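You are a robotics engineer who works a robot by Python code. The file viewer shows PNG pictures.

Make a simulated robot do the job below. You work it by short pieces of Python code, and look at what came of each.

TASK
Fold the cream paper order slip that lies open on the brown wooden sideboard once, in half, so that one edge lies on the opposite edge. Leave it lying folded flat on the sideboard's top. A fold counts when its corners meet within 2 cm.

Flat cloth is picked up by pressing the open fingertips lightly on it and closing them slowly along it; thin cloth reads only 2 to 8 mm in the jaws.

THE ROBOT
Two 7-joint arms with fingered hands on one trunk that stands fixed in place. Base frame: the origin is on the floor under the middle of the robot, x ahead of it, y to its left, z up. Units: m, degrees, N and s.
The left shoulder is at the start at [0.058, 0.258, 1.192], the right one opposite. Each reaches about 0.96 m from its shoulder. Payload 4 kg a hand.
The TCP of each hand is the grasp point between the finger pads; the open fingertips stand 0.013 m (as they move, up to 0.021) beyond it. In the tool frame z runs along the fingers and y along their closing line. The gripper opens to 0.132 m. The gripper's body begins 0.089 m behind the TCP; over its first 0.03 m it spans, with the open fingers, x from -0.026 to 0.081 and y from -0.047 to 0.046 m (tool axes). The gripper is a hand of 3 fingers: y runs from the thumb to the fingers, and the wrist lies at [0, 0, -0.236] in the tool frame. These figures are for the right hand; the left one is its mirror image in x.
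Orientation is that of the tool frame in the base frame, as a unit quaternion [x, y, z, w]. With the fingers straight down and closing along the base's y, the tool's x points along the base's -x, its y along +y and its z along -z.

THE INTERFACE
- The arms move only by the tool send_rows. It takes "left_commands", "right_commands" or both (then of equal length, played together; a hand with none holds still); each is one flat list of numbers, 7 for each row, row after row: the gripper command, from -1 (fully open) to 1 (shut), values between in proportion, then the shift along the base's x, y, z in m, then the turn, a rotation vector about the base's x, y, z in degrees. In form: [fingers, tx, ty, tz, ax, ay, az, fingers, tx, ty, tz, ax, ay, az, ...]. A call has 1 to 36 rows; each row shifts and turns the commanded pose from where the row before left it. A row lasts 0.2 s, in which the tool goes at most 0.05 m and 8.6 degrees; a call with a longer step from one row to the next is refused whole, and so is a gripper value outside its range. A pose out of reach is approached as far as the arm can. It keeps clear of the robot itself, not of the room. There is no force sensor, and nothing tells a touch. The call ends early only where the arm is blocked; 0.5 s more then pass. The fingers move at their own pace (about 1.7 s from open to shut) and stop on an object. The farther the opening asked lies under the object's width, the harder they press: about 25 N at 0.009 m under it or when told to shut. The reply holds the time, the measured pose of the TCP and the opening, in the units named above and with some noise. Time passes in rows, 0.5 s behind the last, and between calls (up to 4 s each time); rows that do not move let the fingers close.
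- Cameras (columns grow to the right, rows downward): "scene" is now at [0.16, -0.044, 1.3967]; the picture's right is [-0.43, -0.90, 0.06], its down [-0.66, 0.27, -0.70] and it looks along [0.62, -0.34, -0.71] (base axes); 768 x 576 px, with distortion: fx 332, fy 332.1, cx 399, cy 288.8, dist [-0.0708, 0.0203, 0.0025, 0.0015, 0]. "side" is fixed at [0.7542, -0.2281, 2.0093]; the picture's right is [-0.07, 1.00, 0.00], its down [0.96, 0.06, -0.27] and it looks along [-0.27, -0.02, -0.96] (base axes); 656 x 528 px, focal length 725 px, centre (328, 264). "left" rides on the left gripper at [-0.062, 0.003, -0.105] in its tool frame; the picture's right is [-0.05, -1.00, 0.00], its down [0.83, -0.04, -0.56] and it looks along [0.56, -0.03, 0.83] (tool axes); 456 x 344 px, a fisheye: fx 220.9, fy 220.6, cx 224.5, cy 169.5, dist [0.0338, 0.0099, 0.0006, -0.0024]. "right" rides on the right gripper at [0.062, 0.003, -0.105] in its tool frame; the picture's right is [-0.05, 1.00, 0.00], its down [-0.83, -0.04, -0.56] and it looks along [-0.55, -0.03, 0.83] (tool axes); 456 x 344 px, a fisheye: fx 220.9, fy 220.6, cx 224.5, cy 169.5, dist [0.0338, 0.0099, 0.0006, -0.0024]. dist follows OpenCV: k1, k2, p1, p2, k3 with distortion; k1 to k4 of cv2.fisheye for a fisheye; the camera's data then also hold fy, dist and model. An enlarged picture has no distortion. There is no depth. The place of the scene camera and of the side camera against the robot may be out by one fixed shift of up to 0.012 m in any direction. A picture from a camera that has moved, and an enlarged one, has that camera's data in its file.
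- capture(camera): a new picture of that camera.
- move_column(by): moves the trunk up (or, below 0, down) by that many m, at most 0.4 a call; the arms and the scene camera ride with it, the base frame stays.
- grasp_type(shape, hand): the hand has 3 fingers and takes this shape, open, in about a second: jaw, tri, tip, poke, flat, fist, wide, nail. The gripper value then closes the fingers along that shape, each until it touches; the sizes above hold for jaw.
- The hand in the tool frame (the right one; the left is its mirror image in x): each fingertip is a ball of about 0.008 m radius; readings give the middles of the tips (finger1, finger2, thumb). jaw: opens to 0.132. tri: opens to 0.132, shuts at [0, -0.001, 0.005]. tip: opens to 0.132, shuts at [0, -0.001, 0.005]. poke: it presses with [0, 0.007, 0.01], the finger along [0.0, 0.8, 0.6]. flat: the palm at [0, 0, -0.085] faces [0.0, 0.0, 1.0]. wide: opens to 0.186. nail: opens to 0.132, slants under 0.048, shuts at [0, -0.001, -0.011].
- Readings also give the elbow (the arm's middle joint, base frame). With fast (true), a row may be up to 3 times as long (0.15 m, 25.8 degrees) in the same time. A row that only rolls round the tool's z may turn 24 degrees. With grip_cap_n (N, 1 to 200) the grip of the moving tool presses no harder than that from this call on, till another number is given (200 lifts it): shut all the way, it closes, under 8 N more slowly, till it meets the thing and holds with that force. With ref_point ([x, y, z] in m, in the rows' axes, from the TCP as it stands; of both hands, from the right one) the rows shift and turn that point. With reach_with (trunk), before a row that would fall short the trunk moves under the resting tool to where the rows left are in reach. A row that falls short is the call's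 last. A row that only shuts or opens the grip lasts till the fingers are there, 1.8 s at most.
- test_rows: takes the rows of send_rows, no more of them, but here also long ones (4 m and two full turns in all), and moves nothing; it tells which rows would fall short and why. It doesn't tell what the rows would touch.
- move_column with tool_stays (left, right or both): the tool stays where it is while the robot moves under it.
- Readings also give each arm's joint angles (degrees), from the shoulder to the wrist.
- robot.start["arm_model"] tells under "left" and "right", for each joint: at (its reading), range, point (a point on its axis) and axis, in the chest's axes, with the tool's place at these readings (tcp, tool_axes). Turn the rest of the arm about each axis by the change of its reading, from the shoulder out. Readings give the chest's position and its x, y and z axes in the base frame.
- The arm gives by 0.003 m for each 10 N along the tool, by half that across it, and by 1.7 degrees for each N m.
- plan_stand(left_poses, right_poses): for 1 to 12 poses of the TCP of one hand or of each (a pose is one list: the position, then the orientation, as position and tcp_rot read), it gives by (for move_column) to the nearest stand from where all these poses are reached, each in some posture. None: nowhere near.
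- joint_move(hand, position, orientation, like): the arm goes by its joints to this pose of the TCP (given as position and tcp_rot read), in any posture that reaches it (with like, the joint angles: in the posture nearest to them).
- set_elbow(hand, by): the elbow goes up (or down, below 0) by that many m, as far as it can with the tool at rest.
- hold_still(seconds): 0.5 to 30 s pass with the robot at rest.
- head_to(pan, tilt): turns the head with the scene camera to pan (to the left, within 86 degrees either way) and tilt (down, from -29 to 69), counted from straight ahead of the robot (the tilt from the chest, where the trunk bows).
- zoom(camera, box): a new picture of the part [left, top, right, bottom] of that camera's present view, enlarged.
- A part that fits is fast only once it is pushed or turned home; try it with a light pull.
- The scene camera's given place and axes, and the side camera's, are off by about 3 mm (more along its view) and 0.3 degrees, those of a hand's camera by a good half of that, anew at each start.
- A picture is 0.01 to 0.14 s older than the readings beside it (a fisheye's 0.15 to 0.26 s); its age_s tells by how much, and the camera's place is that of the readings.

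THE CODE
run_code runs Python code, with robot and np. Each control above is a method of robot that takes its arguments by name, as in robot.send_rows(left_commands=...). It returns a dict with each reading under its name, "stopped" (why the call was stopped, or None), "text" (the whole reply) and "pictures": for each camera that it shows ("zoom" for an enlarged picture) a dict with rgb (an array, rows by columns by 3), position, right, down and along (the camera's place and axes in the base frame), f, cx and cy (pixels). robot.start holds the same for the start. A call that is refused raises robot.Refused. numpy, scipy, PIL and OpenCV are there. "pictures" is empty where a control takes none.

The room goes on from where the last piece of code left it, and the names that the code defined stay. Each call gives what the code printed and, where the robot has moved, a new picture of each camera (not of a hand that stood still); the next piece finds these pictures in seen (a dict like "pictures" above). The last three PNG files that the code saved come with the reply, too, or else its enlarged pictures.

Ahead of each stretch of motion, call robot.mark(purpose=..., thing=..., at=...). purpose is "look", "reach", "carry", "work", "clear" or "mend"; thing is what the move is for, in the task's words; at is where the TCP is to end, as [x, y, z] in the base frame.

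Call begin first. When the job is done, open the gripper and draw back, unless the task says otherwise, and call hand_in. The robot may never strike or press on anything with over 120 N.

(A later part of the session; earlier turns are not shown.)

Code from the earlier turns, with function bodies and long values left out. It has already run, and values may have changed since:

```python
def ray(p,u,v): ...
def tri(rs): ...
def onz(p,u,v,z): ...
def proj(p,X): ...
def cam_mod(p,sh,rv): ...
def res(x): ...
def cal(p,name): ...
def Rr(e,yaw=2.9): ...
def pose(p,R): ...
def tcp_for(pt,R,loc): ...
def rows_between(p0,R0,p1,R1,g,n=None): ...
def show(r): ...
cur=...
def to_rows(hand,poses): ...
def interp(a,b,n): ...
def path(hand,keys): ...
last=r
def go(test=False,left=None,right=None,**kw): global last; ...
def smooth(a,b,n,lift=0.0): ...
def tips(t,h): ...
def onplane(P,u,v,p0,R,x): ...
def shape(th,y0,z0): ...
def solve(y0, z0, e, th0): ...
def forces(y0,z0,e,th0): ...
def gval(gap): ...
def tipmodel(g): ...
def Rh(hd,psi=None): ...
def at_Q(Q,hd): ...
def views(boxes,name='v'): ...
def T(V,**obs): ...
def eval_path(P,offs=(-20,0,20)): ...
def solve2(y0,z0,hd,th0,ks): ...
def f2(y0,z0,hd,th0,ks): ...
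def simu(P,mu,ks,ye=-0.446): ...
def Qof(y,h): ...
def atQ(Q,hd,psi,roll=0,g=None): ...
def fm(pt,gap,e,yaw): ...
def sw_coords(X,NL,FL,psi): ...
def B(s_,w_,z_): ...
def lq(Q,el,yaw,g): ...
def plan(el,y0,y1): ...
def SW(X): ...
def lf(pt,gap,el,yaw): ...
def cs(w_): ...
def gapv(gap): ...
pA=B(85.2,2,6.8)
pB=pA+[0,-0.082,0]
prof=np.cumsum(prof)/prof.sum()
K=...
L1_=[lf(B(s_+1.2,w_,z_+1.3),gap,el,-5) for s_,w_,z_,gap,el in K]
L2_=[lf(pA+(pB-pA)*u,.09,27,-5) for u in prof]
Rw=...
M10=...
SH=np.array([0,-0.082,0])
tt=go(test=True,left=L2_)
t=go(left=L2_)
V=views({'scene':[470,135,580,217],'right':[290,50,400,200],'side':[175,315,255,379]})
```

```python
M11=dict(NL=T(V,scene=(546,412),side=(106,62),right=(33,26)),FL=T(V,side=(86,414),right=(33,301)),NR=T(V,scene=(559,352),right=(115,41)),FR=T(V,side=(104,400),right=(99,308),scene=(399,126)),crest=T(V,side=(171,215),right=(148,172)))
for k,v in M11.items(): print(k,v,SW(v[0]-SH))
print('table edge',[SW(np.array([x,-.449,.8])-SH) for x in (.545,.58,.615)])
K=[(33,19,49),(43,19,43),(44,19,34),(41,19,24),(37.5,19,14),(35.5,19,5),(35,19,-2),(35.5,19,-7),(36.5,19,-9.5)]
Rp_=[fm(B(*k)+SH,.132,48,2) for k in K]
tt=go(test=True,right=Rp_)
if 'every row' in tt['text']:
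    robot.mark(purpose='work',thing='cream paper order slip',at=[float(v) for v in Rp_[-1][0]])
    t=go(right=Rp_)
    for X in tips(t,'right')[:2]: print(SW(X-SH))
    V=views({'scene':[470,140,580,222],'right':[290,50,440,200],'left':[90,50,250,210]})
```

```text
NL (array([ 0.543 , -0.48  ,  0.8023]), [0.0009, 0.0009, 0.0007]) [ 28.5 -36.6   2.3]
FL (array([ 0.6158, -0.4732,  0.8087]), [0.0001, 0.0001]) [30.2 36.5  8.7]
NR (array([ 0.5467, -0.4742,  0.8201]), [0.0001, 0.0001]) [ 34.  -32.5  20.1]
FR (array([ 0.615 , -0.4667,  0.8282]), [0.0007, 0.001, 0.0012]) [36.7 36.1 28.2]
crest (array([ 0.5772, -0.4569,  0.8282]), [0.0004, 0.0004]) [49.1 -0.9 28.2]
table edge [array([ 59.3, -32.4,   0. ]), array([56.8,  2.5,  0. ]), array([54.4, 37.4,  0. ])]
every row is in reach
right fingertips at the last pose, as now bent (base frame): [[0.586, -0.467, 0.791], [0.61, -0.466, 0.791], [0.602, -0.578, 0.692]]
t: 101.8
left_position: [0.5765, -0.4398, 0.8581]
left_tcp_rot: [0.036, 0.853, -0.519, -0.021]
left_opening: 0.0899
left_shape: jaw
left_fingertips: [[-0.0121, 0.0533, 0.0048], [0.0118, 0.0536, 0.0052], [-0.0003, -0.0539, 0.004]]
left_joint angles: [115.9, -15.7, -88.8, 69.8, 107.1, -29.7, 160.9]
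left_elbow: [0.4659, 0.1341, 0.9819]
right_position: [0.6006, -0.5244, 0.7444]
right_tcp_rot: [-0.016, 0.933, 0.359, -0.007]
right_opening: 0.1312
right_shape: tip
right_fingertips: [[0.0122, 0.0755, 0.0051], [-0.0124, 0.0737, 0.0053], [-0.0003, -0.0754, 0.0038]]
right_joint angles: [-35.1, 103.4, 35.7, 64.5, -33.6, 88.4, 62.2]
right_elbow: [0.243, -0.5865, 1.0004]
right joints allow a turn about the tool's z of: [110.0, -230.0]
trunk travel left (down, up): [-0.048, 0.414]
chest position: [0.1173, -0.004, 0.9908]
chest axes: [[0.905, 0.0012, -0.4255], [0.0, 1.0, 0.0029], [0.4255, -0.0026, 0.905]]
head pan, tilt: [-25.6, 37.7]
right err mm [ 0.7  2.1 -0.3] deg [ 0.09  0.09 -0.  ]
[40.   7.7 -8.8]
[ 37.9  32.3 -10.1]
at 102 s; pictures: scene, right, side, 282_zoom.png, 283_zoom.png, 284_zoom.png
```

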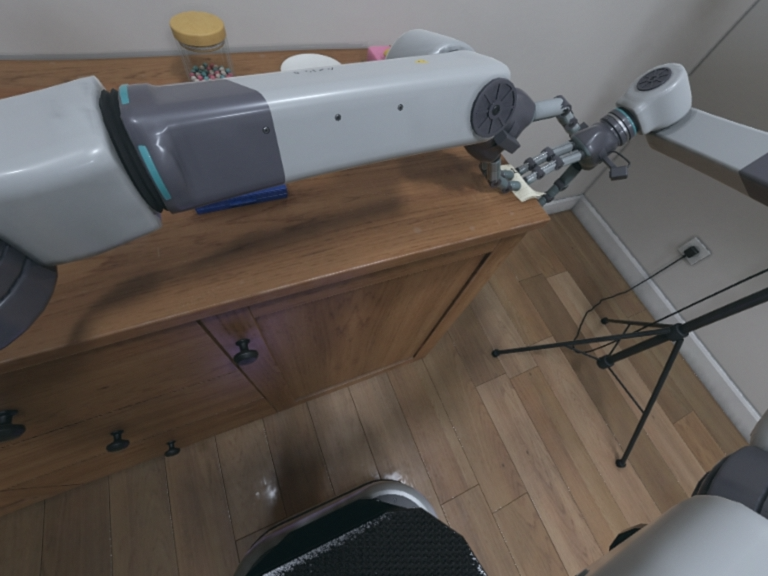

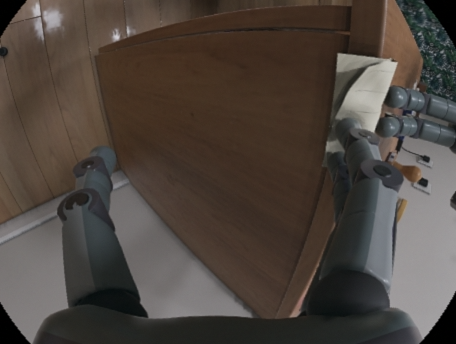

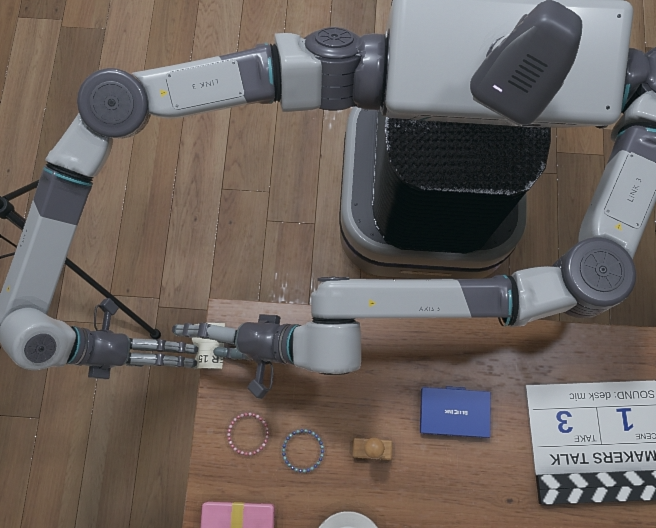

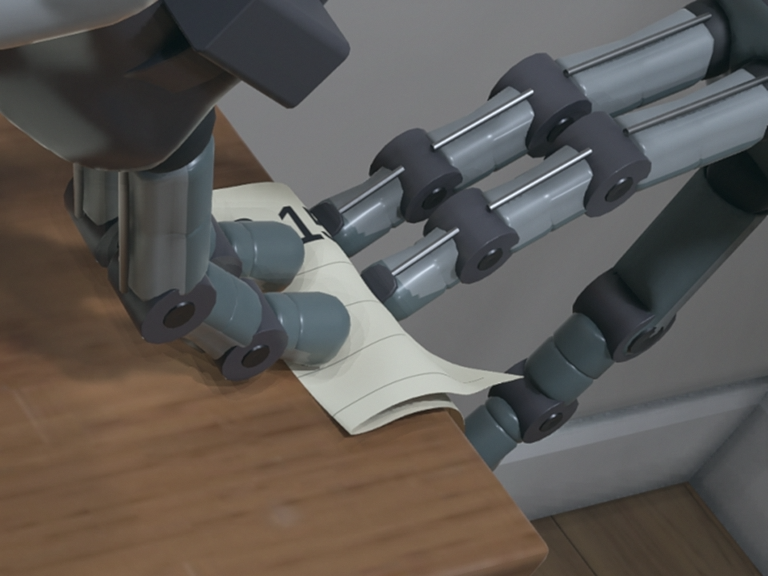

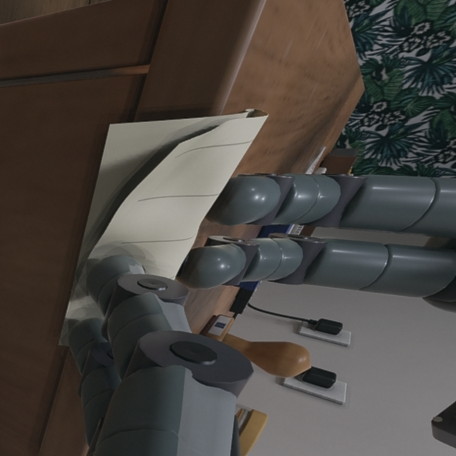

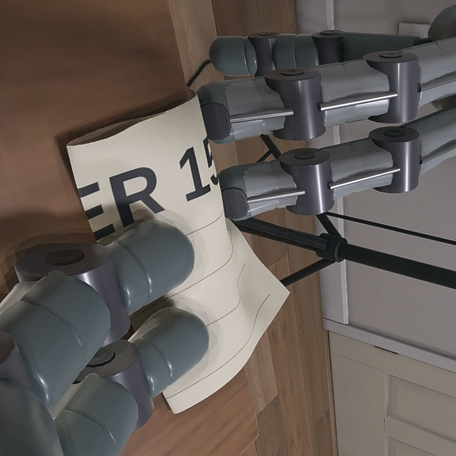

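```python
K=[(34,19,-3),(33,19,8),(33,15,21),(35,2,33),(38,-12,37),(39,-17,36)]
Rp_=[fm(B(*k)+SH,.132,48,2) for k in K]
robot.mark(purpose='work',thing='cream paper order slip',at=[float(v) for v in Rp_[-1][0]])
t=go(right=Rp_)
V=views({'scene':[470,140,580,222],'right':[250,60,400,210],'side':[175,315,255,379]})
```

```text
t: 103.4
left_position: [0.5766, -0.4398, 0.8582]
left_tcp_rot: [0.036, 0.853, -0.519, -0.021]
left_opening: 0.0907
left_shape: jaw
left_fingertips: [[-0.0121, 0.0533, 0.0048], [0.0118, 0.0536, 0.0052], [-0.0003, -0.0539, 0.004]]
left_joint angles: [115.9, -15.7, -88.8, 69.8, 107.2, -29.7, 160.9]
left_elbow: [0.4674, 0.1341, 0.9832]
right_position: [0.5636, -0.5246, 0.7902]
right_tcp_rot: [-0.016, 0.933, 0.359, -0.007]
right_opening: 0.1312
right_shape: tip
right_fingertips: [[0.0123, 0.0737, 0.005], [-0.0124, 0.0737, 0.0053], [-0.0003, -0.0754, 0.0038]]
right_joint angles: [-23.0, 94.5, 37.2, 71.5, -44.1, 94.6, 70.3]
right_elbow: [0.1996, -0.5963, 0.9859]
right joints allow a turn about the tool's z of: [100.0, -240.0]
trunk travel left (down, up): [-0.048, 0.414]
chest position: [0.117, -0.004, 0.9909]
chest axes: [[0.9051, 0.0013, -0.4252], [-0.0001, 1.0, 0.0029], [0.4252, -0.0026, 0.9051]]
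head pan, tilt: [-25.6, 37.7]
right err mm [-0.3  1.9 -0. ] deg [ 0.09  0.09 -0.  ]
at 103 s; pictures: scene, right, side, 287_zoom.png, 288_zoom.png, 289_zoom.png
```

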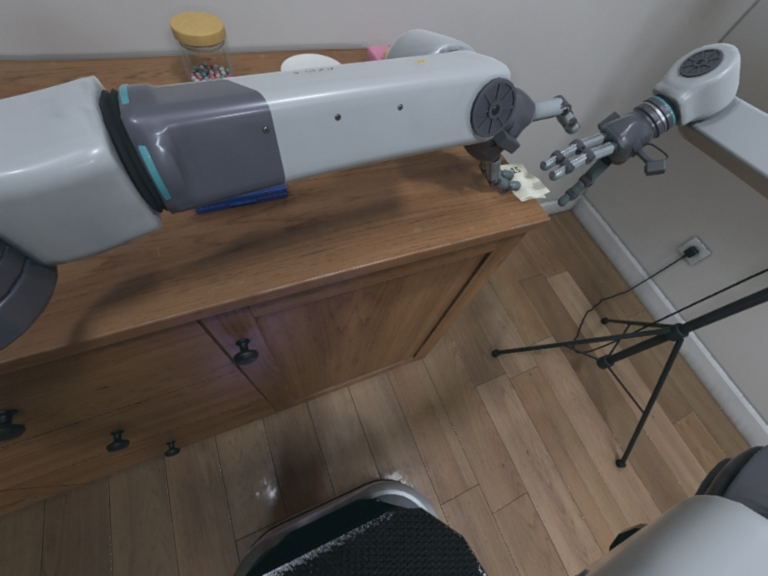

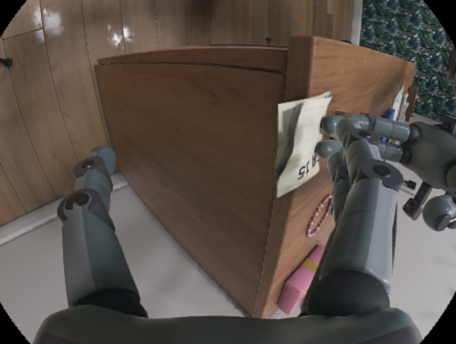

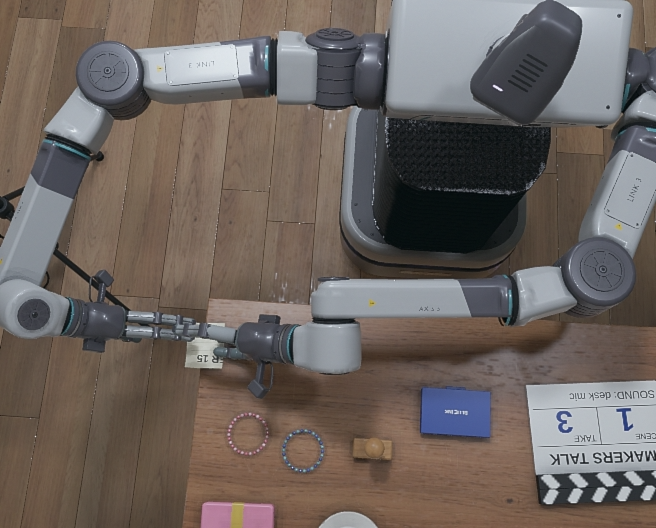

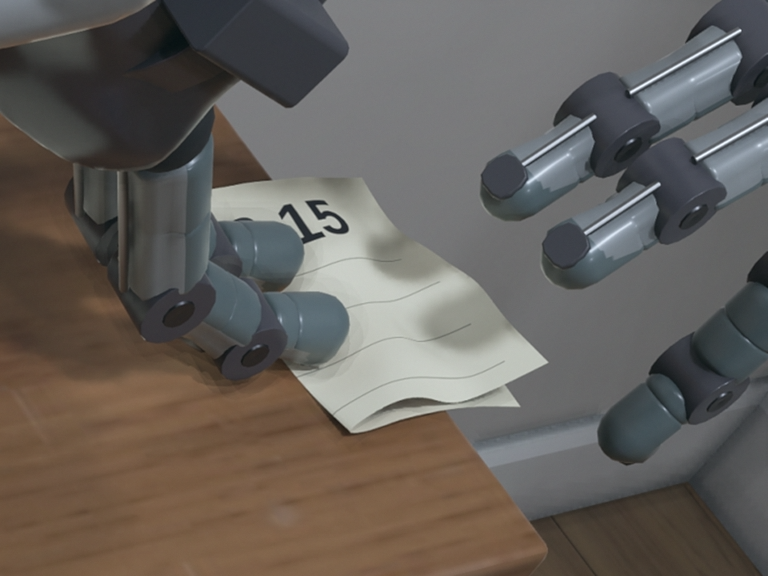

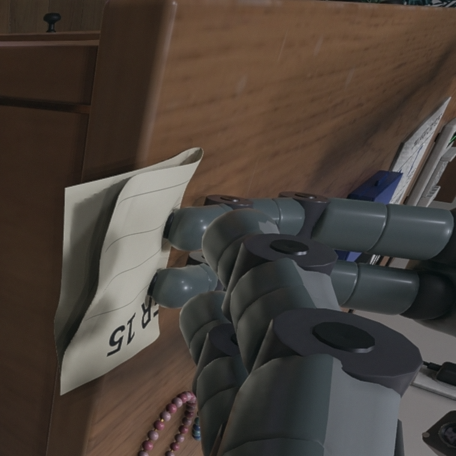

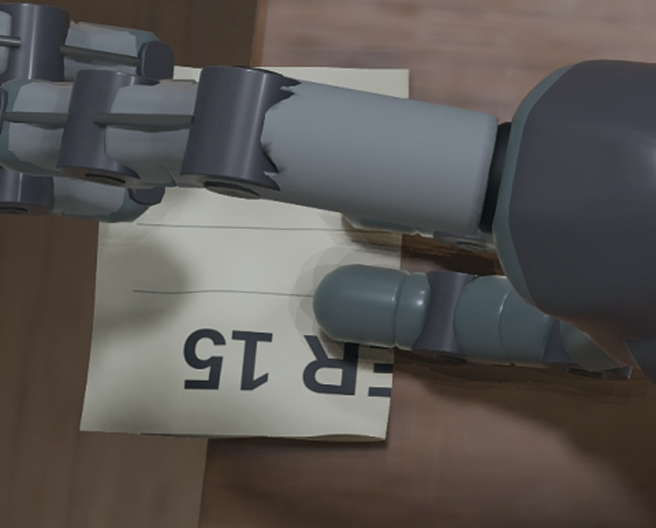

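```python
import inspect
print(cur)
V=views({'scene':[470,140,580,222],'side':[175,315,255,379],'right':[130,100,330,250]})
```

```text
{'left': [array([ 0.57587108, -0.43993493,  0.85558049]), Rotation.from_matrix(array([[-0.9961947 ,  0.03956788, -0.07765634],
                            [ 0.08715574,  0.45226293, -0.88761598],
                            [ 0.        , -0.89100652, -0.4539905 ]])), -0.36363636363636354], 'right': [array([ 0.56385458, -0.52648303,  0.79020006]), Rotation.from_matrix(array([[-9.99390827e-01, -2.59353804e-02, -2.33523214e-02],
                            [-3.48994967e-02,  7.42692122e-01,  6.68722990e-01],
                            [ 1.73472348e-18,  6.69130606e-01, -7.43144825e-01]])), -1.0]}
at 103 s; pictures: 291_zoom.png, 292_zoom.png, 293_zoom.png
```

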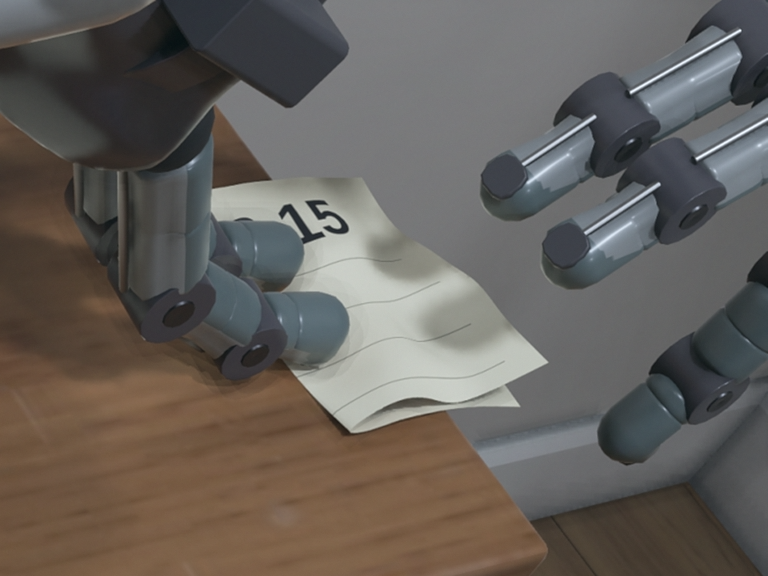

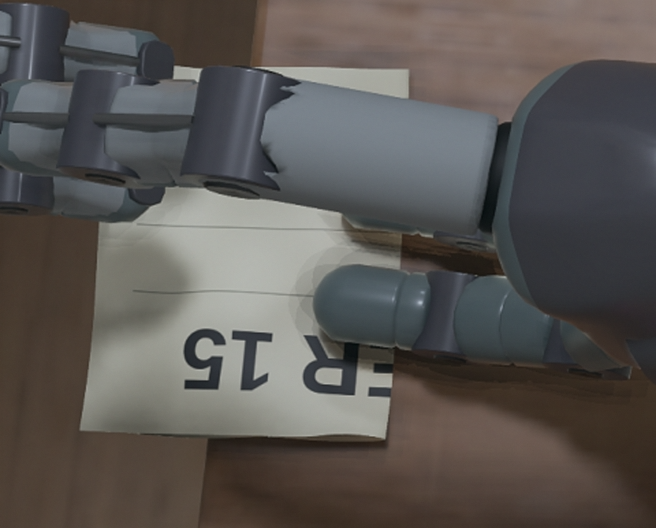

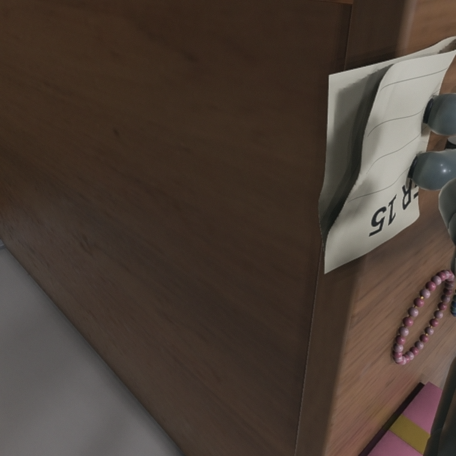

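```python
V2=views({'right':[255,100,355,200],'scene':[500,170,560,215]})
print(T({'scene':V['scene'],'right':V['right']},scene=(521,407),right=(329,74)))
print(T({'scene':V['scene'],'right':V['right']},scene=(548,363),right=(391,65)))
print(T(V,scene=(363,178),right=(325,272),side=(80,431)))
print(T(V,scene=(351,432),side=(409,69)))
```

```text
(array([ 0.5424, -0.48  ,  0.7928]), [0.001, 0.001])
(array([ 0.5395, -0.474 ,  0.8095]), [0.0026, 0.0026])
(array([ 0.6174, -0.4765,  0.7985]), [0.0013, 0.0015, 0.0009])
(array([ 0.5402, -0.417 ,  0.8035]), [0.0006, 0.0006])
at 103 s; pictures: 294_zoom.png, 295_zoom.png
```

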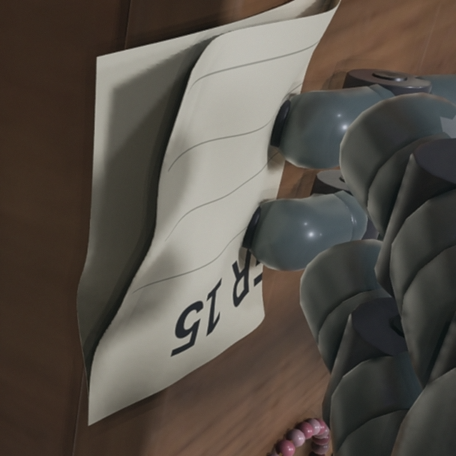

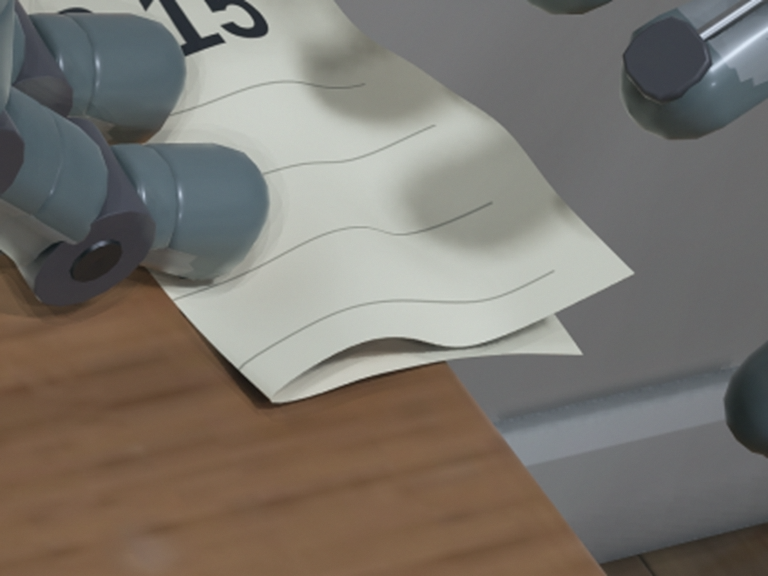

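```python
print('lower',T(V2,scene=(582,354),right=(97,56)))
for p in [(190,70),(196,57),(203,47),(186,82),(215,38)]:
    print(p,T(V2,scene=(634,273),right=p))
print('rule end',T(V2,scene=(553,271),right=(192,83)), T(V2,scene=(492,203),right=(169,168)),T(V2,scene=(435,125),right=(165,232)),T(V2,scene=(364,85),right=(133,288)))
from PIL import Image
z=robot.zoom(camera='right',box=[265,95,335,145])
```

```text
lower (array([ 0.5427, -0.4799,  0.7928]), [0.0011, 0.0011])
(190, 70) (array([ 0.5426, -0.4773,  0.8079]), [0.0012, 0.0012])
(196, 57) (array([ 0.5414, -0.4763,  0.8083]), [0.0019, 0.0019])
(203, 47) (array([ 0.5405, -0.4753,  0.8089]), [0.0024, 0.0024])
(186, 82) (array([ 0.5436, -0.4782,  0.8076]), [0.0005, 0.0005])
(215, 38) (array([ 0.5395, -0.4738,  0.8098]), [0.0026, 0.0026])
rule end (array([ 0.5474, -0.4695,  0.8046]), [0.0017, 0.0017]) (array([ 0.5617, -0.4701,  0.8032]), [0.0012, 0.0012]) (array([ 0.5746, -0.4688,  0.8042]), [0.0018, 0.0018]) (array([ 0.5878, -0.4689,  0.7995]), [0.0014, 0.0014])
at 103 s; pictures: 296_zoom.png
```

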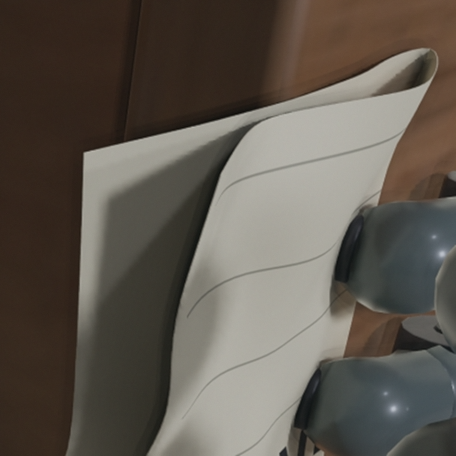

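```python
path=[(41,-19,25),(39.5,-19.5,14),(38,-20,5),(37.5,-20,-2),(38,-20,-6),(38.5,-20,-8),(38.5,-20,-8),(37,-20,-1),(34,-20,10),(28,-19,24),(22,-18,36)]
R_=[fm(B(*p)+SH,.132,48,2) for p in path]
t=go(test=True,right=R_)
if 'every row' in t['text']:
    robot.mark(purpose='work',thing='cream paper order slip',at=[float(v) for v in R_[5][0]])
    t=go(right=R_)
    V=views({'scene':[470,140,580,222],'side':[175,315,255,379],'right':[255,80,375,200]})
```

```text
every row is in reach
right fingertips at the last pose, as now bent (base frame): [[0.55, -0.484, 0.836], [0.574, -0.483, 0.836], [0.566, -0.595, 0.737]]
t: 106.0
left_position: [0.5766, -0.4398, 0.8583]
left_tcp_rot: [0.036, 0.853, -0.519, -0.021]
left_opening: 0.0906
left_shape: jaw
left_fingertips: [[-0.0121, 0.0533, 0.0048], [0.0115, 0.053, 0.0059], [-0.0003, -0.0539, 0.004]]
left_joint angles: [115.9, -15.7, -88.8, 69.8, 107.2, -29.7, 160.9]
left_elbow: [0.4674, 0.1341, 0.9832]
right_position: [0.5643, -0.5417, 0.7901]
right_tcp_rot: [-0.016, 0.933, 0.359, -0.007]
right_opening: 0.1312
right_shape: tip
right_fingertips: [[0.0123, 0.0737, 0.005], [-0.0124, 0.0737, 0.0053], [-0.0003, -0.0754, 0.0038]]
right_joint angles: [-22.5, 95.9, 35.0, 67.9, -42.6, 95.8, 67.5]
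right_elbow: [0.2044, -0.5957, 0.993]
right joints allow a turn about the tool's z of: [100.0, -240.0]
trunk travel left (down, up): [-0.048, 0.414]
chest position: [0.1171, -0.0039, 0.9909]
chest axes: [[0.9051, 0.0012, -0.4252], [0.0, 1.0, 0.0028], [0.4252, -0.0026, 0.9051]]
head pan, tilt: [-25.6, 37.7]
right err mm [ 0.3  1.8 -0.1] deg [ 0.09  0.09 -0.  ]
at 106 s; pictures: scene, right, side, 299_zoom.png, 300_zoom.png, 301_zoom.png
```

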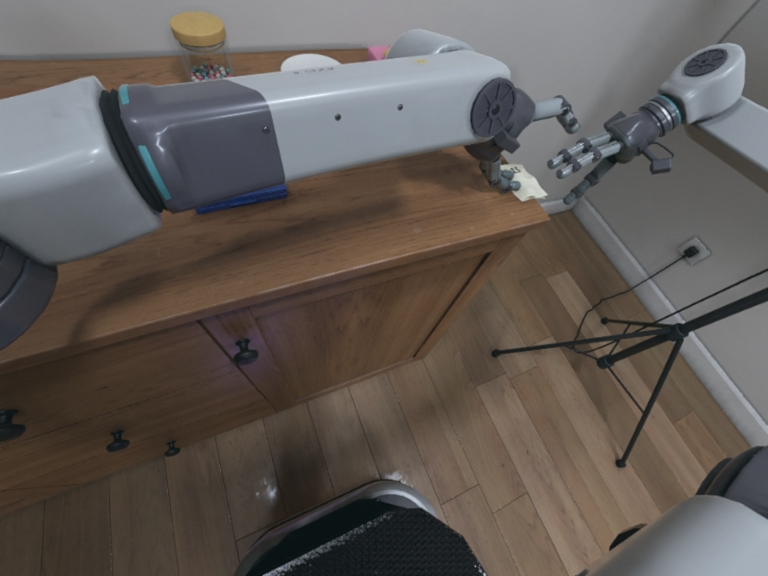

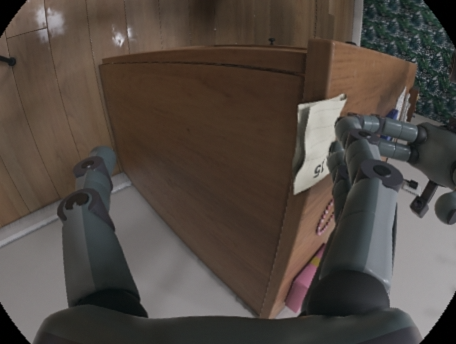

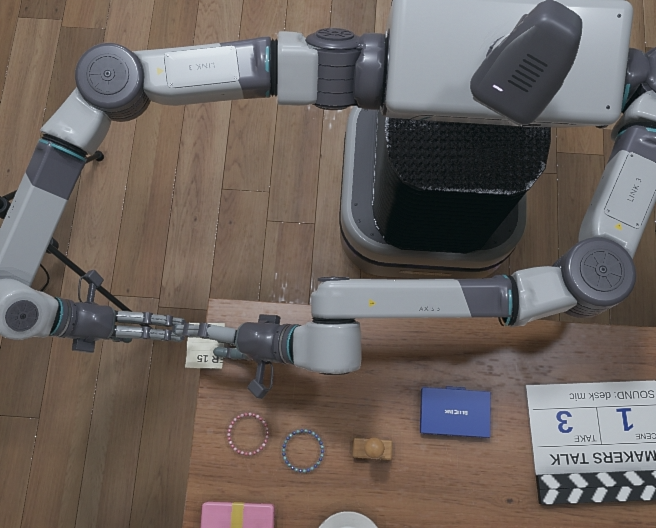

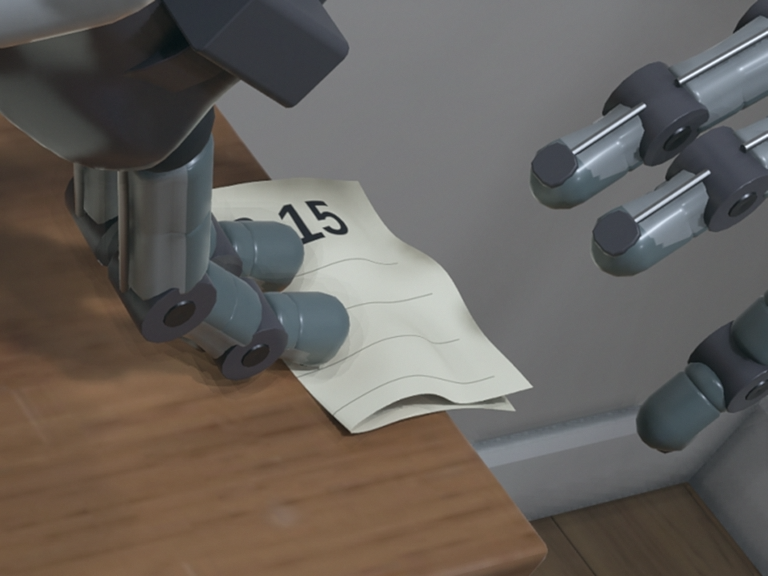

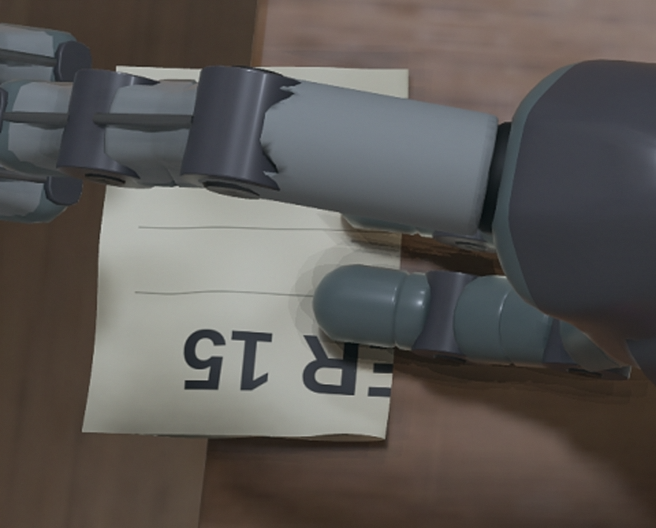

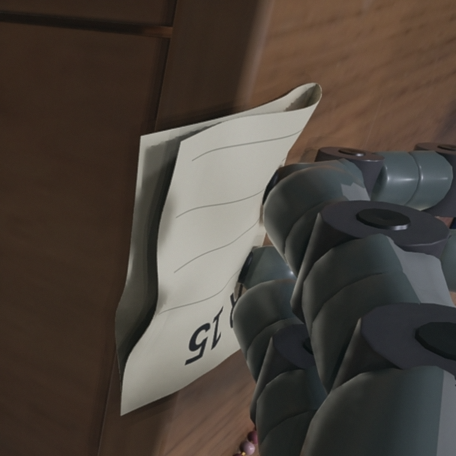

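```python
print('lower near',T(V,scene=(515,411),right=(141,135)))
print('upper near',T(V,scene=(533,387),right=(181,140),side=(117,67)))
print('far',T(V,scene=(359,181),right=(121,415),side=(82,432)))
print('crease near',T(V,scene=(351,432),side=(409,69),right=(319,86)))
print(pA,pB)
print(tips(last,'left'))
```

```text
lower near (array([ 0.5442, -0.4772,  0.7945]), [0.002, 0.002])
upper near (array([ 0.5439, -0.4763,  0.8032]), [0.0021, 0.0019, 0.0003])
far (array([ 0.6189, -0.4758,  0.801 ]), [0.0025, 0.0028, 0.0006])
crease near (array([ 0.541 , -0.4157,  0.8071]), [0.003, 0.0004, 0.0028])
[ 0.57754824 -0.33876488  0.8068    ] [ 0.57754824 -0.42076488  0.8068    ]
[[ 0.5904205  -0.42064581  0.80877778]
 [ 0.56681007 -0.41979036  0.80850209]
 [ 0.57446763 -0.46805058  0.90432888]]
at 106 s; pictures: none, as the robot has not moved
```

```python
n=8
us=[0.5*t+0.5*(3*t*t-2*t**3) for t in np.arange(1,n+1)/n]
L_=[lf(pB+(pA-pB)*u,.09,27,-5) for u in us]
t=go(test=True,left=L_)
if 'every row' in t['text']:
    robot.mark(purpose='carry',thing='cream paper order slip',at=[float(v) for v in L_[-1][0]])
    t=go(left=L_)
    V=views({'scene':[440,145,550,227],'side':[215,315,295,379],'right':[290,80,390,180]})
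```

```text
every row is in reach
left fingertips at the last pose, as now bent (base frame): [[0.589, -0.34, 0.805], [0.565, -0.339, 0.804], [0.573, -0.387, 0.901]]
t: 108.0
left_position: [0.5746, -0.3598, 0.8578]
left_tcp_rot: [0.037, 0.851, -0.523, -0.019]
left_opening: 0.089
left_shape: jaw
left_fingertips: [[-0.0121, 0.0533, 0.0048], [0.0121, 0.0527, 0.0054], [-0.0003, -0.0539, 0.004]]
left_joint angles: [119.1, -0.6, -92.9, 88.7, 106.1, -24.5, 166.2]
left_elbow: [0.4823, 0.2216, 0.9987]
right_position: [0.5649, -0.5429, 0.7896]
right_tcp_rot: [-0.016, 0.933, 0.359, -0.007]
right_opening: 0.1312
right_shape: tip
right_fingertips: [[0.0123, 0.0737, 0.005], [-0.0124, 0.0737, 0.0053], [-0.0003, -0.0754, 0.0038]]
right_joint angles: [-23.5, 95.8, 36.2, 67.8, -42.8, 96.0, 67.4]
right_elbow: [0.2051, -0.5938, 0.9936]
left joints allow a turn about the tool's z of: [340.0, -40.0]
trunk travel left (down, up): [-0.048, 0.414]
chest position: [0.117, -0.0039, 0.9909]
chest axes: [[0.9051, 0.0012, -0.4251], [0.0, 1.0, 0.0029], [0.4251, -0.0026, 0.9051]]
head pan, tilt: [-25.6, 37.7]
left err mm [-1.3 -1.9  2.2] deg [-0.16 -0.35  0.24]
at 108 s; pictures: scene, left, side, 305_zoom.png, 306_zoom.png, 307_zoom.png
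```

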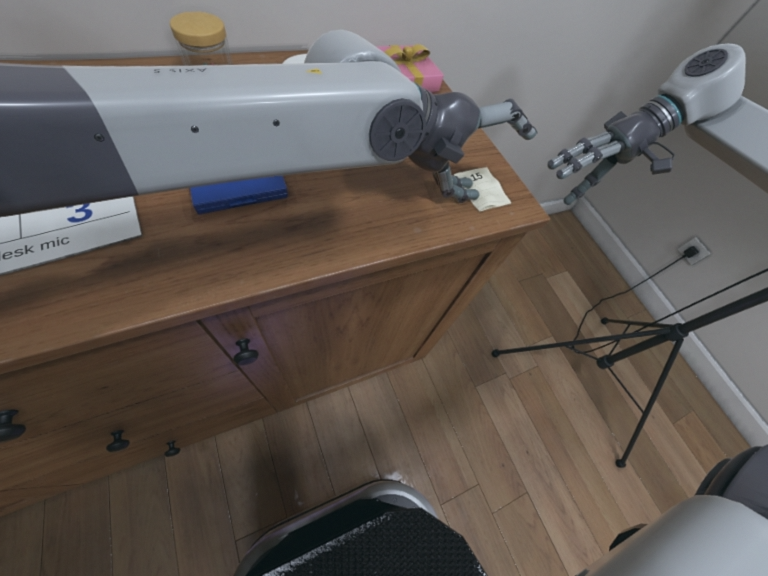

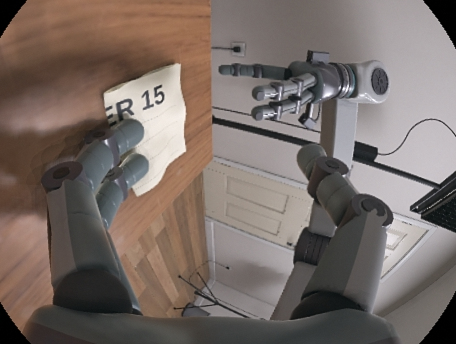

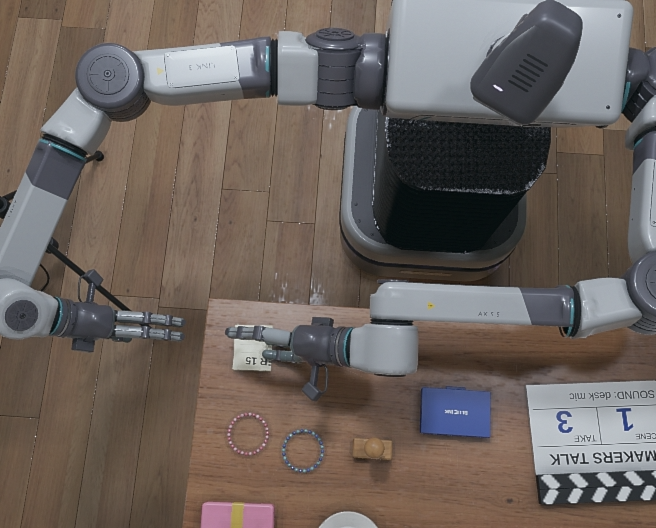

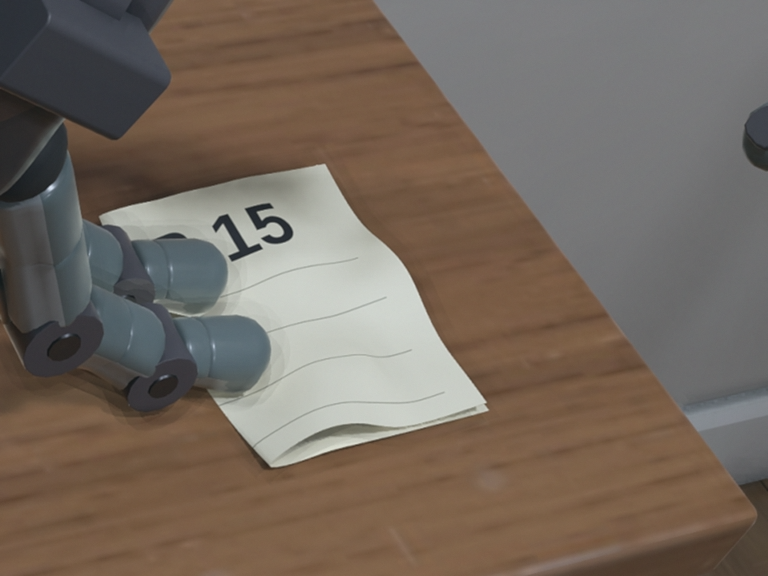

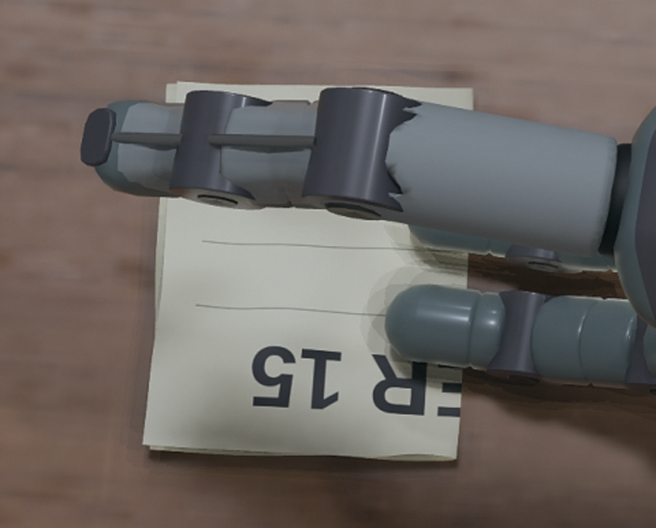

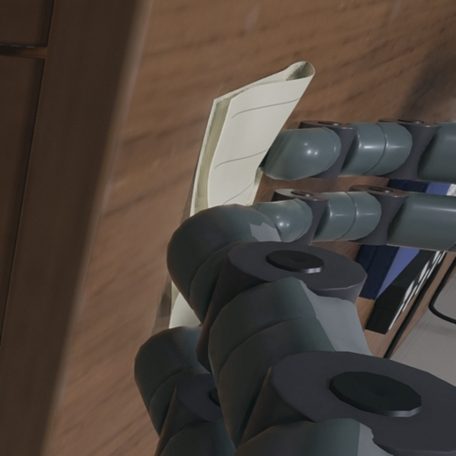

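```python
offs=[(0,0,.004),(0,0,.014),(0,.005,.032),(0,.015,.052),(0,.03,.07),(0,.042,.08)]
p0,R0,g0=cur['left']
L_=[(p0+np.array(o),R0,g0+(-1-g0)*max(0,(i-1))/4) for i,o in enumerate(offs)]
t=go(test=True,left=L_)
if 'every row' in t['text']:
    robot.mark(purpose='clear',thing='cream paper order slip',at=[float(v) for v in L_[-1][0]])
    t=go(left=L_)
    V=views({'scene':[440,145,550,227],'side':[215,315,295,379],'right':[290,80,390,180]})
```

```text
every row is in reach
left fingertips at the last pose, as now bent (base frame): [[0.589, -0.298, 0.885], [0.566, -0.296, 0.885], [0.573, -0.345, 0.981]]
t: 109.7
left_position: [0.5758, -0.3166, 0.9356]
left_tcp_rot: [0.036, 0.853, -0.521, -0.021]
left_opening: 0.131
left_shape: jaw
left_fingertips: [[-0.0126, 0.0735, 0.0053], [0.012, 0.0741, 0.0038], [0.0005, -0.0747, 0.0033]]
left_joint angles: [124.6, 6.4, -87.0, 94.6, 110.1, -30.9, 168.1]
left_elbow: [0.4843, 0.2642, 1.0315]
right_position: [0.5653, -0.5424, 0.7895]
right_tcp_rot: [-0.016, 0.933, 0.359, -0.007]
right_opening: 0.1312
right_shape: tip
right_fingertips: [[0.0123, 0.0737, 0.005], [-0.0124, 0.0737, 0.0053], [-0.0003, -0.0754, 0.0038]]
right_joint angles: [-23.2, 95.6, 36.3, 67.9, -43.0, 96.1, 67.7]
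right_elbow: [0.2035, -0.5901, 0.9921]
left joints allow a turn about the tool's z of: [340.0, -40.0]
trunk travel left (down, up): [-0.048, 0.414]
chest position: [0.1173, -0.002, 0.9894]
chest axes: [[0.9042, 0.0011, -0.4272], [0.0001, 1.0, 0.0028], [0.4272, -0.0026, 0.9042]]
head pan, tilt: [-25.6, 37.7]
left err mm [-0.1 -0.7  0. ] deg [ 0.16 -0.11  0.23]
at 110 s; pictures: scene, left, side, 311_zoom.png, 312_zoom.png, 313_zoom.png
```

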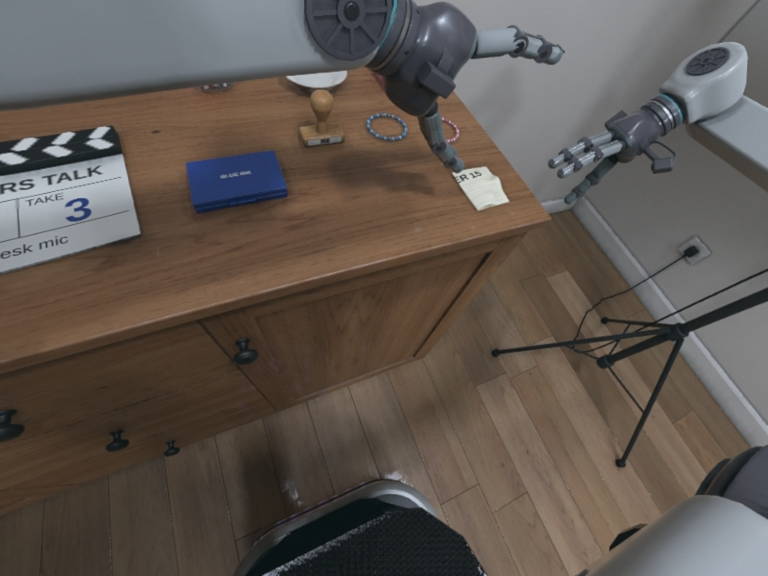

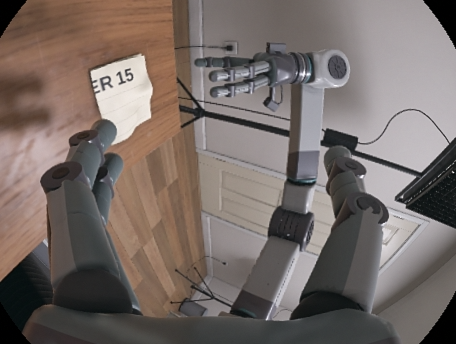

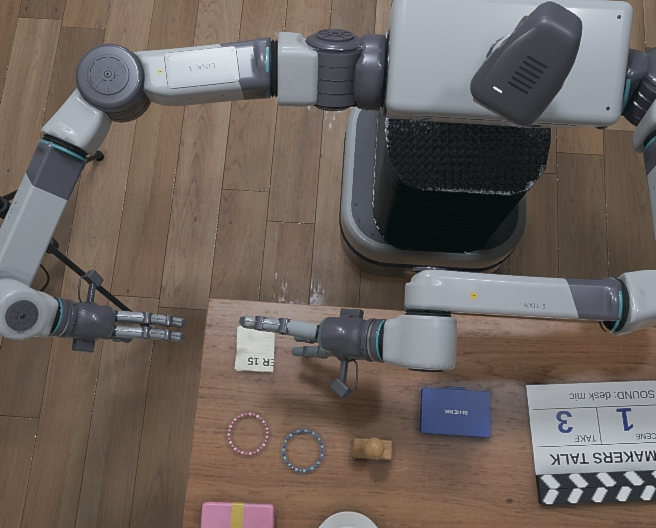

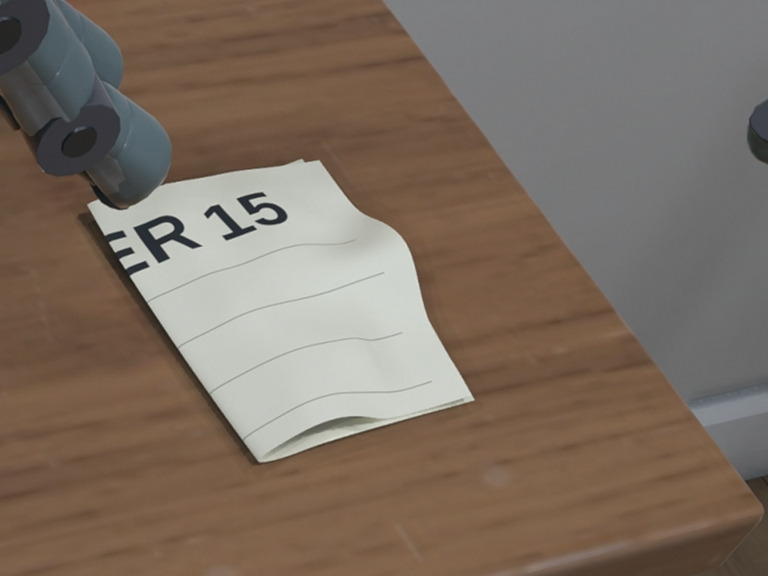

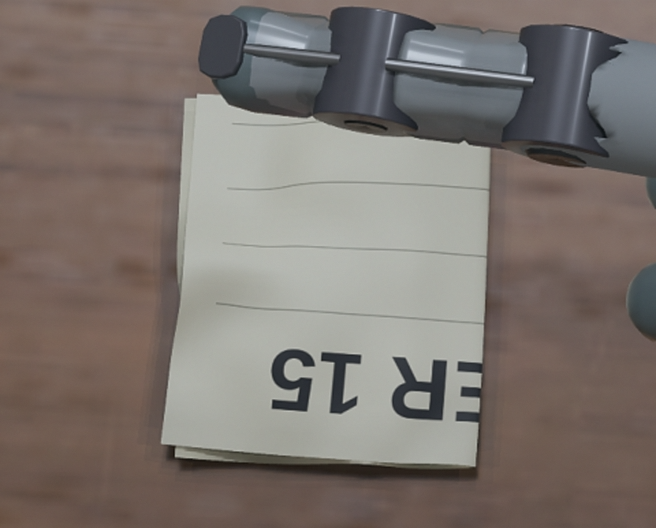

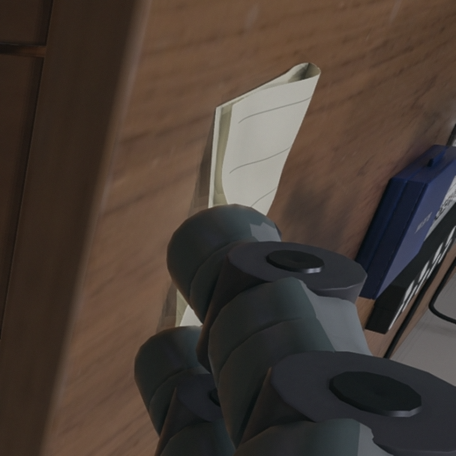

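```python
V.update(views({'left':[70,40,180,150]}))
obs={'upNear':dict(scene=(474,401),side=(197,94)),
'loNear':dict(scene=(466,399),side=(185,98)),
'upFar':dict(scene=(320,160),side=(162,443)),
'loFar':dict(scene=(303,159),side=(175,457)),
'crFar':dict(scene=(88,204),side=(475,466)),
'r1':dict(scene=(356,239),side=(216,303)),
'r2':dict(scene=(384,272),side=(222,243)),
'r3':dict(scene=(402,333),side=(228,188)),
'r4':dict(scene=(431,381),side=(232,124)),
'c1':dict(scene=(148,301),side=(483,323)),
'c2':dict(scene=(179,346),side=(486,256)),
'c3':dict(scene=(211,392),side=(489,189)),
'crNear':dict(scene=(260,461),right=(318,67))}
P={}
for k,o in obs.items():
    P[k],r=T(V,**o); print(k,P[k],r)
print('gaps',np.linalg.norm(P['upNear']-P['loNear']),np.linalg.norm(P['upFar']-P['loFar']))
```

```text
upNear [ 0.5435 -0.393   0.8029] [0.0009, 0.0009]
loNear [ 0.5452 -0.3947  0.8009] [0.0005, 0.0005]
upFar [ 0.6158 -0.3921  0.8075] [0.0005, 0.0005]
loFar [ 0.6183 -0.3894  0.8061] [0.0005, 0.0005]
crFar [ 0.6161 -0.329   0.8056] [0.0004, 0.0004]
r1 [ 0.5876 -0.3835  0.8111] [0.0004, 0.0004]
r2 [ 0.5756 -0.3832  0.8126] [0.0003, 0.0003]
r3 [ 0.5633 -0.384   0.806 ] [0.0004, 0.0004]
r4 [ 0.5499 -0.3847  0.8044] [0.0004, 0.0004]
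c1 [ 0.5871 -0.3299  0.804 ] [0.0003, 0.0003]
c2 [ 0.5734 -0.3306  0.8039] [0.0004, 0.0004]
c3 [ 0.5596 -0.3312  0.8038] [0.0004, 0.0004]
crNear [ 0.5403 -0.3337  0.8029] [0.0004, 0.0004]
gaps 0.0031272991542223866 0.003937003937005842
at 110 s; pictures: 315_zoom.png
```

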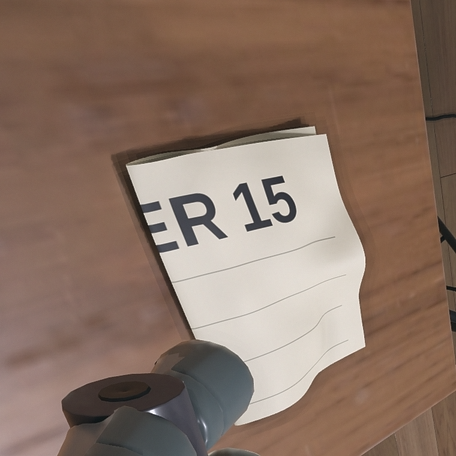

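```python
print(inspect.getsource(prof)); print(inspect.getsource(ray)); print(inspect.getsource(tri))
V3=views({'scene':[465,158,525,203],'left':[105,50,175,120],'right':[300,90,360,150]})
```

```text
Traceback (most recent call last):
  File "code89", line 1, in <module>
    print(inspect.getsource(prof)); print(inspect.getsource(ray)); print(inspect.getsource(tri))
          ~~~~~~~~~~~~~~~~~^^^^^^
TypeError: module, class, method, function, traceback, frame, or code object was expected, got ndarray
at 110 s; pictures: none, as the robot has not moved
```

```python
V3=views({'scene':[465,158,525,203],'left':[105,50,175,120],'right':[300,90,360,150]})
```

```text
at 110 s; pictures: 316_zoom.png, 317_zoom.png, 318_zoom.png
```

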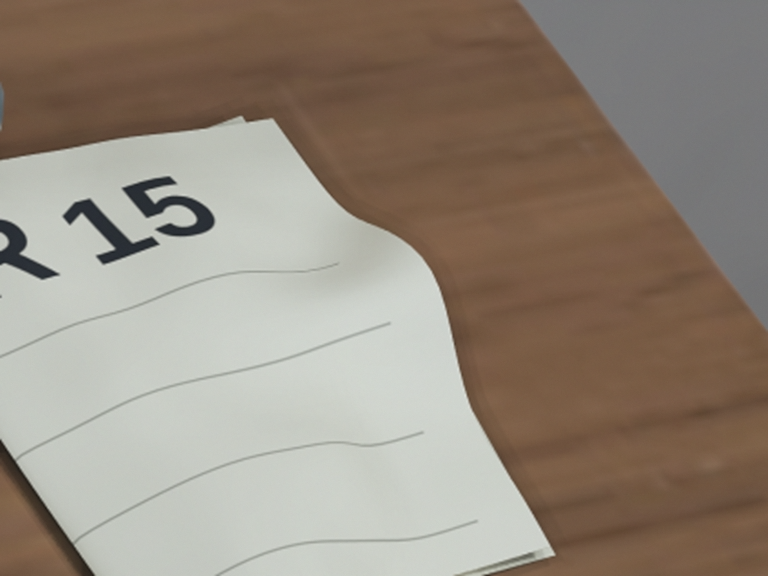

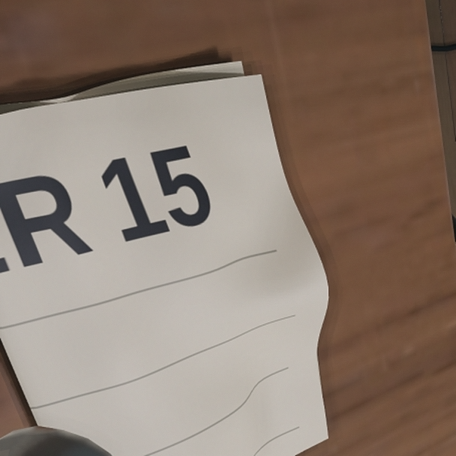

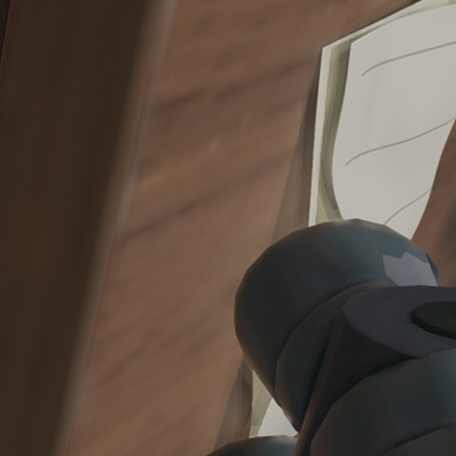

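```python
se=np.array([(274,119),(310,168),(345,208),(375,226),(400,238),(425,262),(440,290),(452,335),(462,380),(472,408),(510,478),(554,554)],float)
sd=np.array([(162,443),(168,380),(175,330),(180,290),(183,255),(186,210),(191,150),(197,94)],float)
tt=np.linspace(0,len(sd)-1,400); sdd=np.c_[np.interp(tt,range(len(sd)),sd[:,0]),np.interp(tt,range(len(sd)),sd[:,1])]
for u in se:
    r1=ray(V3['scene'],*u); best=None
    for q in sdd:
        o2,d2=ray(V['side'],*q); n=np.cross(r1[1],d2); dist=abs((o2-r1[0])@n/np.linalg.norm(n)); 
        sg=(o2-r1[0])@n/np.linalg.norm(n)
        if best is None or dist<best[0]: best=(dist,q)
    X,r=tri([r1,ray(V['side'],*best[1])]); print(u,X.round(4),r)
```

```text
[274. 119.] [ 0.6145 -0.3916  0.8084] [0.0, 0.0]
[310. 168.] [ 0.6054 -0.3916  0.8086] [0.0, 0.0]
[345. 208.] [ 0.5968 -0.3912  0.8098] [0.0, 0.0]
[375. 226.] [ 0.5906 -0.3906  0.8127] [0.0, 0.0]
[400. 238.] [ 0.5859 -0.3901  0.8151] [0.0, 0.0]
[425. 262.] [ 0.5805 -0.39    0.8163] [0.0, 0.0]
[440. 290.] [ 0.5765 -0.3903  0.8154] [0.0, 0.0]
[452. 335.] [ 0.5717 -0.3908  0.8124] [0.0, 0.0]
[462. 380.] [ 0.5672 -0.3914  0.8092] [0.0, 0.0]
[472. 408.] [ 0.5639 -0.3917  0.8076] [0.0, 0.0]
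[510. 478.] [ 0.5536 -0.392   0.8059] [0.0, 0.0]
[554. 554.] [ 0.5436 -0.3929  0.8032] [0.0008, 0.0008]
at 110 s; pictures: none, as the robot has not moved
```

```python
path=[(.567,-.468,.840),(.577,-.438,.844),(.587,-.408,.843),(.592,-.391,.836),(.5925,-.3865,.826),(.5925,-.3865,.818),(.5925,-.3865,.812),(.5925,-.3865,.808),(.5925,-.3865,.8055),(.5925,-.3865,.8045),(.5925,-.3865,.8045)]
R_=[fm(np.array(p),.132,48,2) for p in path]
t=go(test=True,right=R_)
if 'every row' in t['text']:
    robot.mark(purpose='work',thing='cream paper order slip',at=[float(v) for v in R_[-1][0]])
    t=go(right=R_)
    print(tips(t,'right'))
    V=views({'scene':[440,145,550,227],'side':[215,315,295,379],'left':[70,40,180,150]})
```

```text
every row is in reach
right fingertips at the last pose, as now bent (base frame): [[0.581, -0.386, 0.805], [0.605, -0.385, 0.805], [0.597, -0.496, 0.706]]
t: 112.3
left_position: [0.5759, -0.3165, 0.9351]
left_tcp_rot: [0.035, 0.853, -0.521, -0.022]
left_opening: 0.132
left_shape: jaw
left_fingertips: [[-0.0126, 0.0735, 0.0053], [0.012, 0.0741, 0.0038], [0.0005, -0.0747, 0.0033]]
left_joint angles: [125.2, 6.3, -87.5, 94.5, 111.0, -30.4, 167.7]
left_elbow: [0.4835, 0.2642, 1.0356]
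right_position: [0.5954, -0.4441, 0.7599]
right_tcp_rot: [-0.016, 0.933, 0.36, -0.009]
right_opening: 0.1316
right_shape: tip
right_fingertips: [[0.0122, 0.0752, 0.0048], [-0.0119, 0.0759, 0.0042], [-0.0003, -0.0754, 0.0038]]
right_joint angles: [-27.4, 100.0, 34.8, 80.1, -38.2, 81.9, 74.0]
right_elbow: [0.2243, -0.5922, 1.0006]
right joints allow a turn about the tool's z of: [100.0, -240.0]
trunk travel left (down, up): [-0.048, 0.414]
chest position: [0.1173, -0.0016, 0.9891]
chest axes: [[0.904, 0.001, -0.4275], [0.0, 1.0, 0.0024], [0.4275, -0.0022, 0.904]]
head pan, tilt: [-25.6, 37.7]
right err mm [0.9 0.7 1.2] deg [0.19 0.31 0.08]
[[ 0.58131524 -0.38564344  0.80692521]
 [ 0.60539963 -0.38465255  0.80771285]
 [ 0.59735405 -0.49736465  0.70643273]]
at 112 s; pictures: scene, right, side, 321_zoom.png, 322_zoom.png, 323_zoom.png
```

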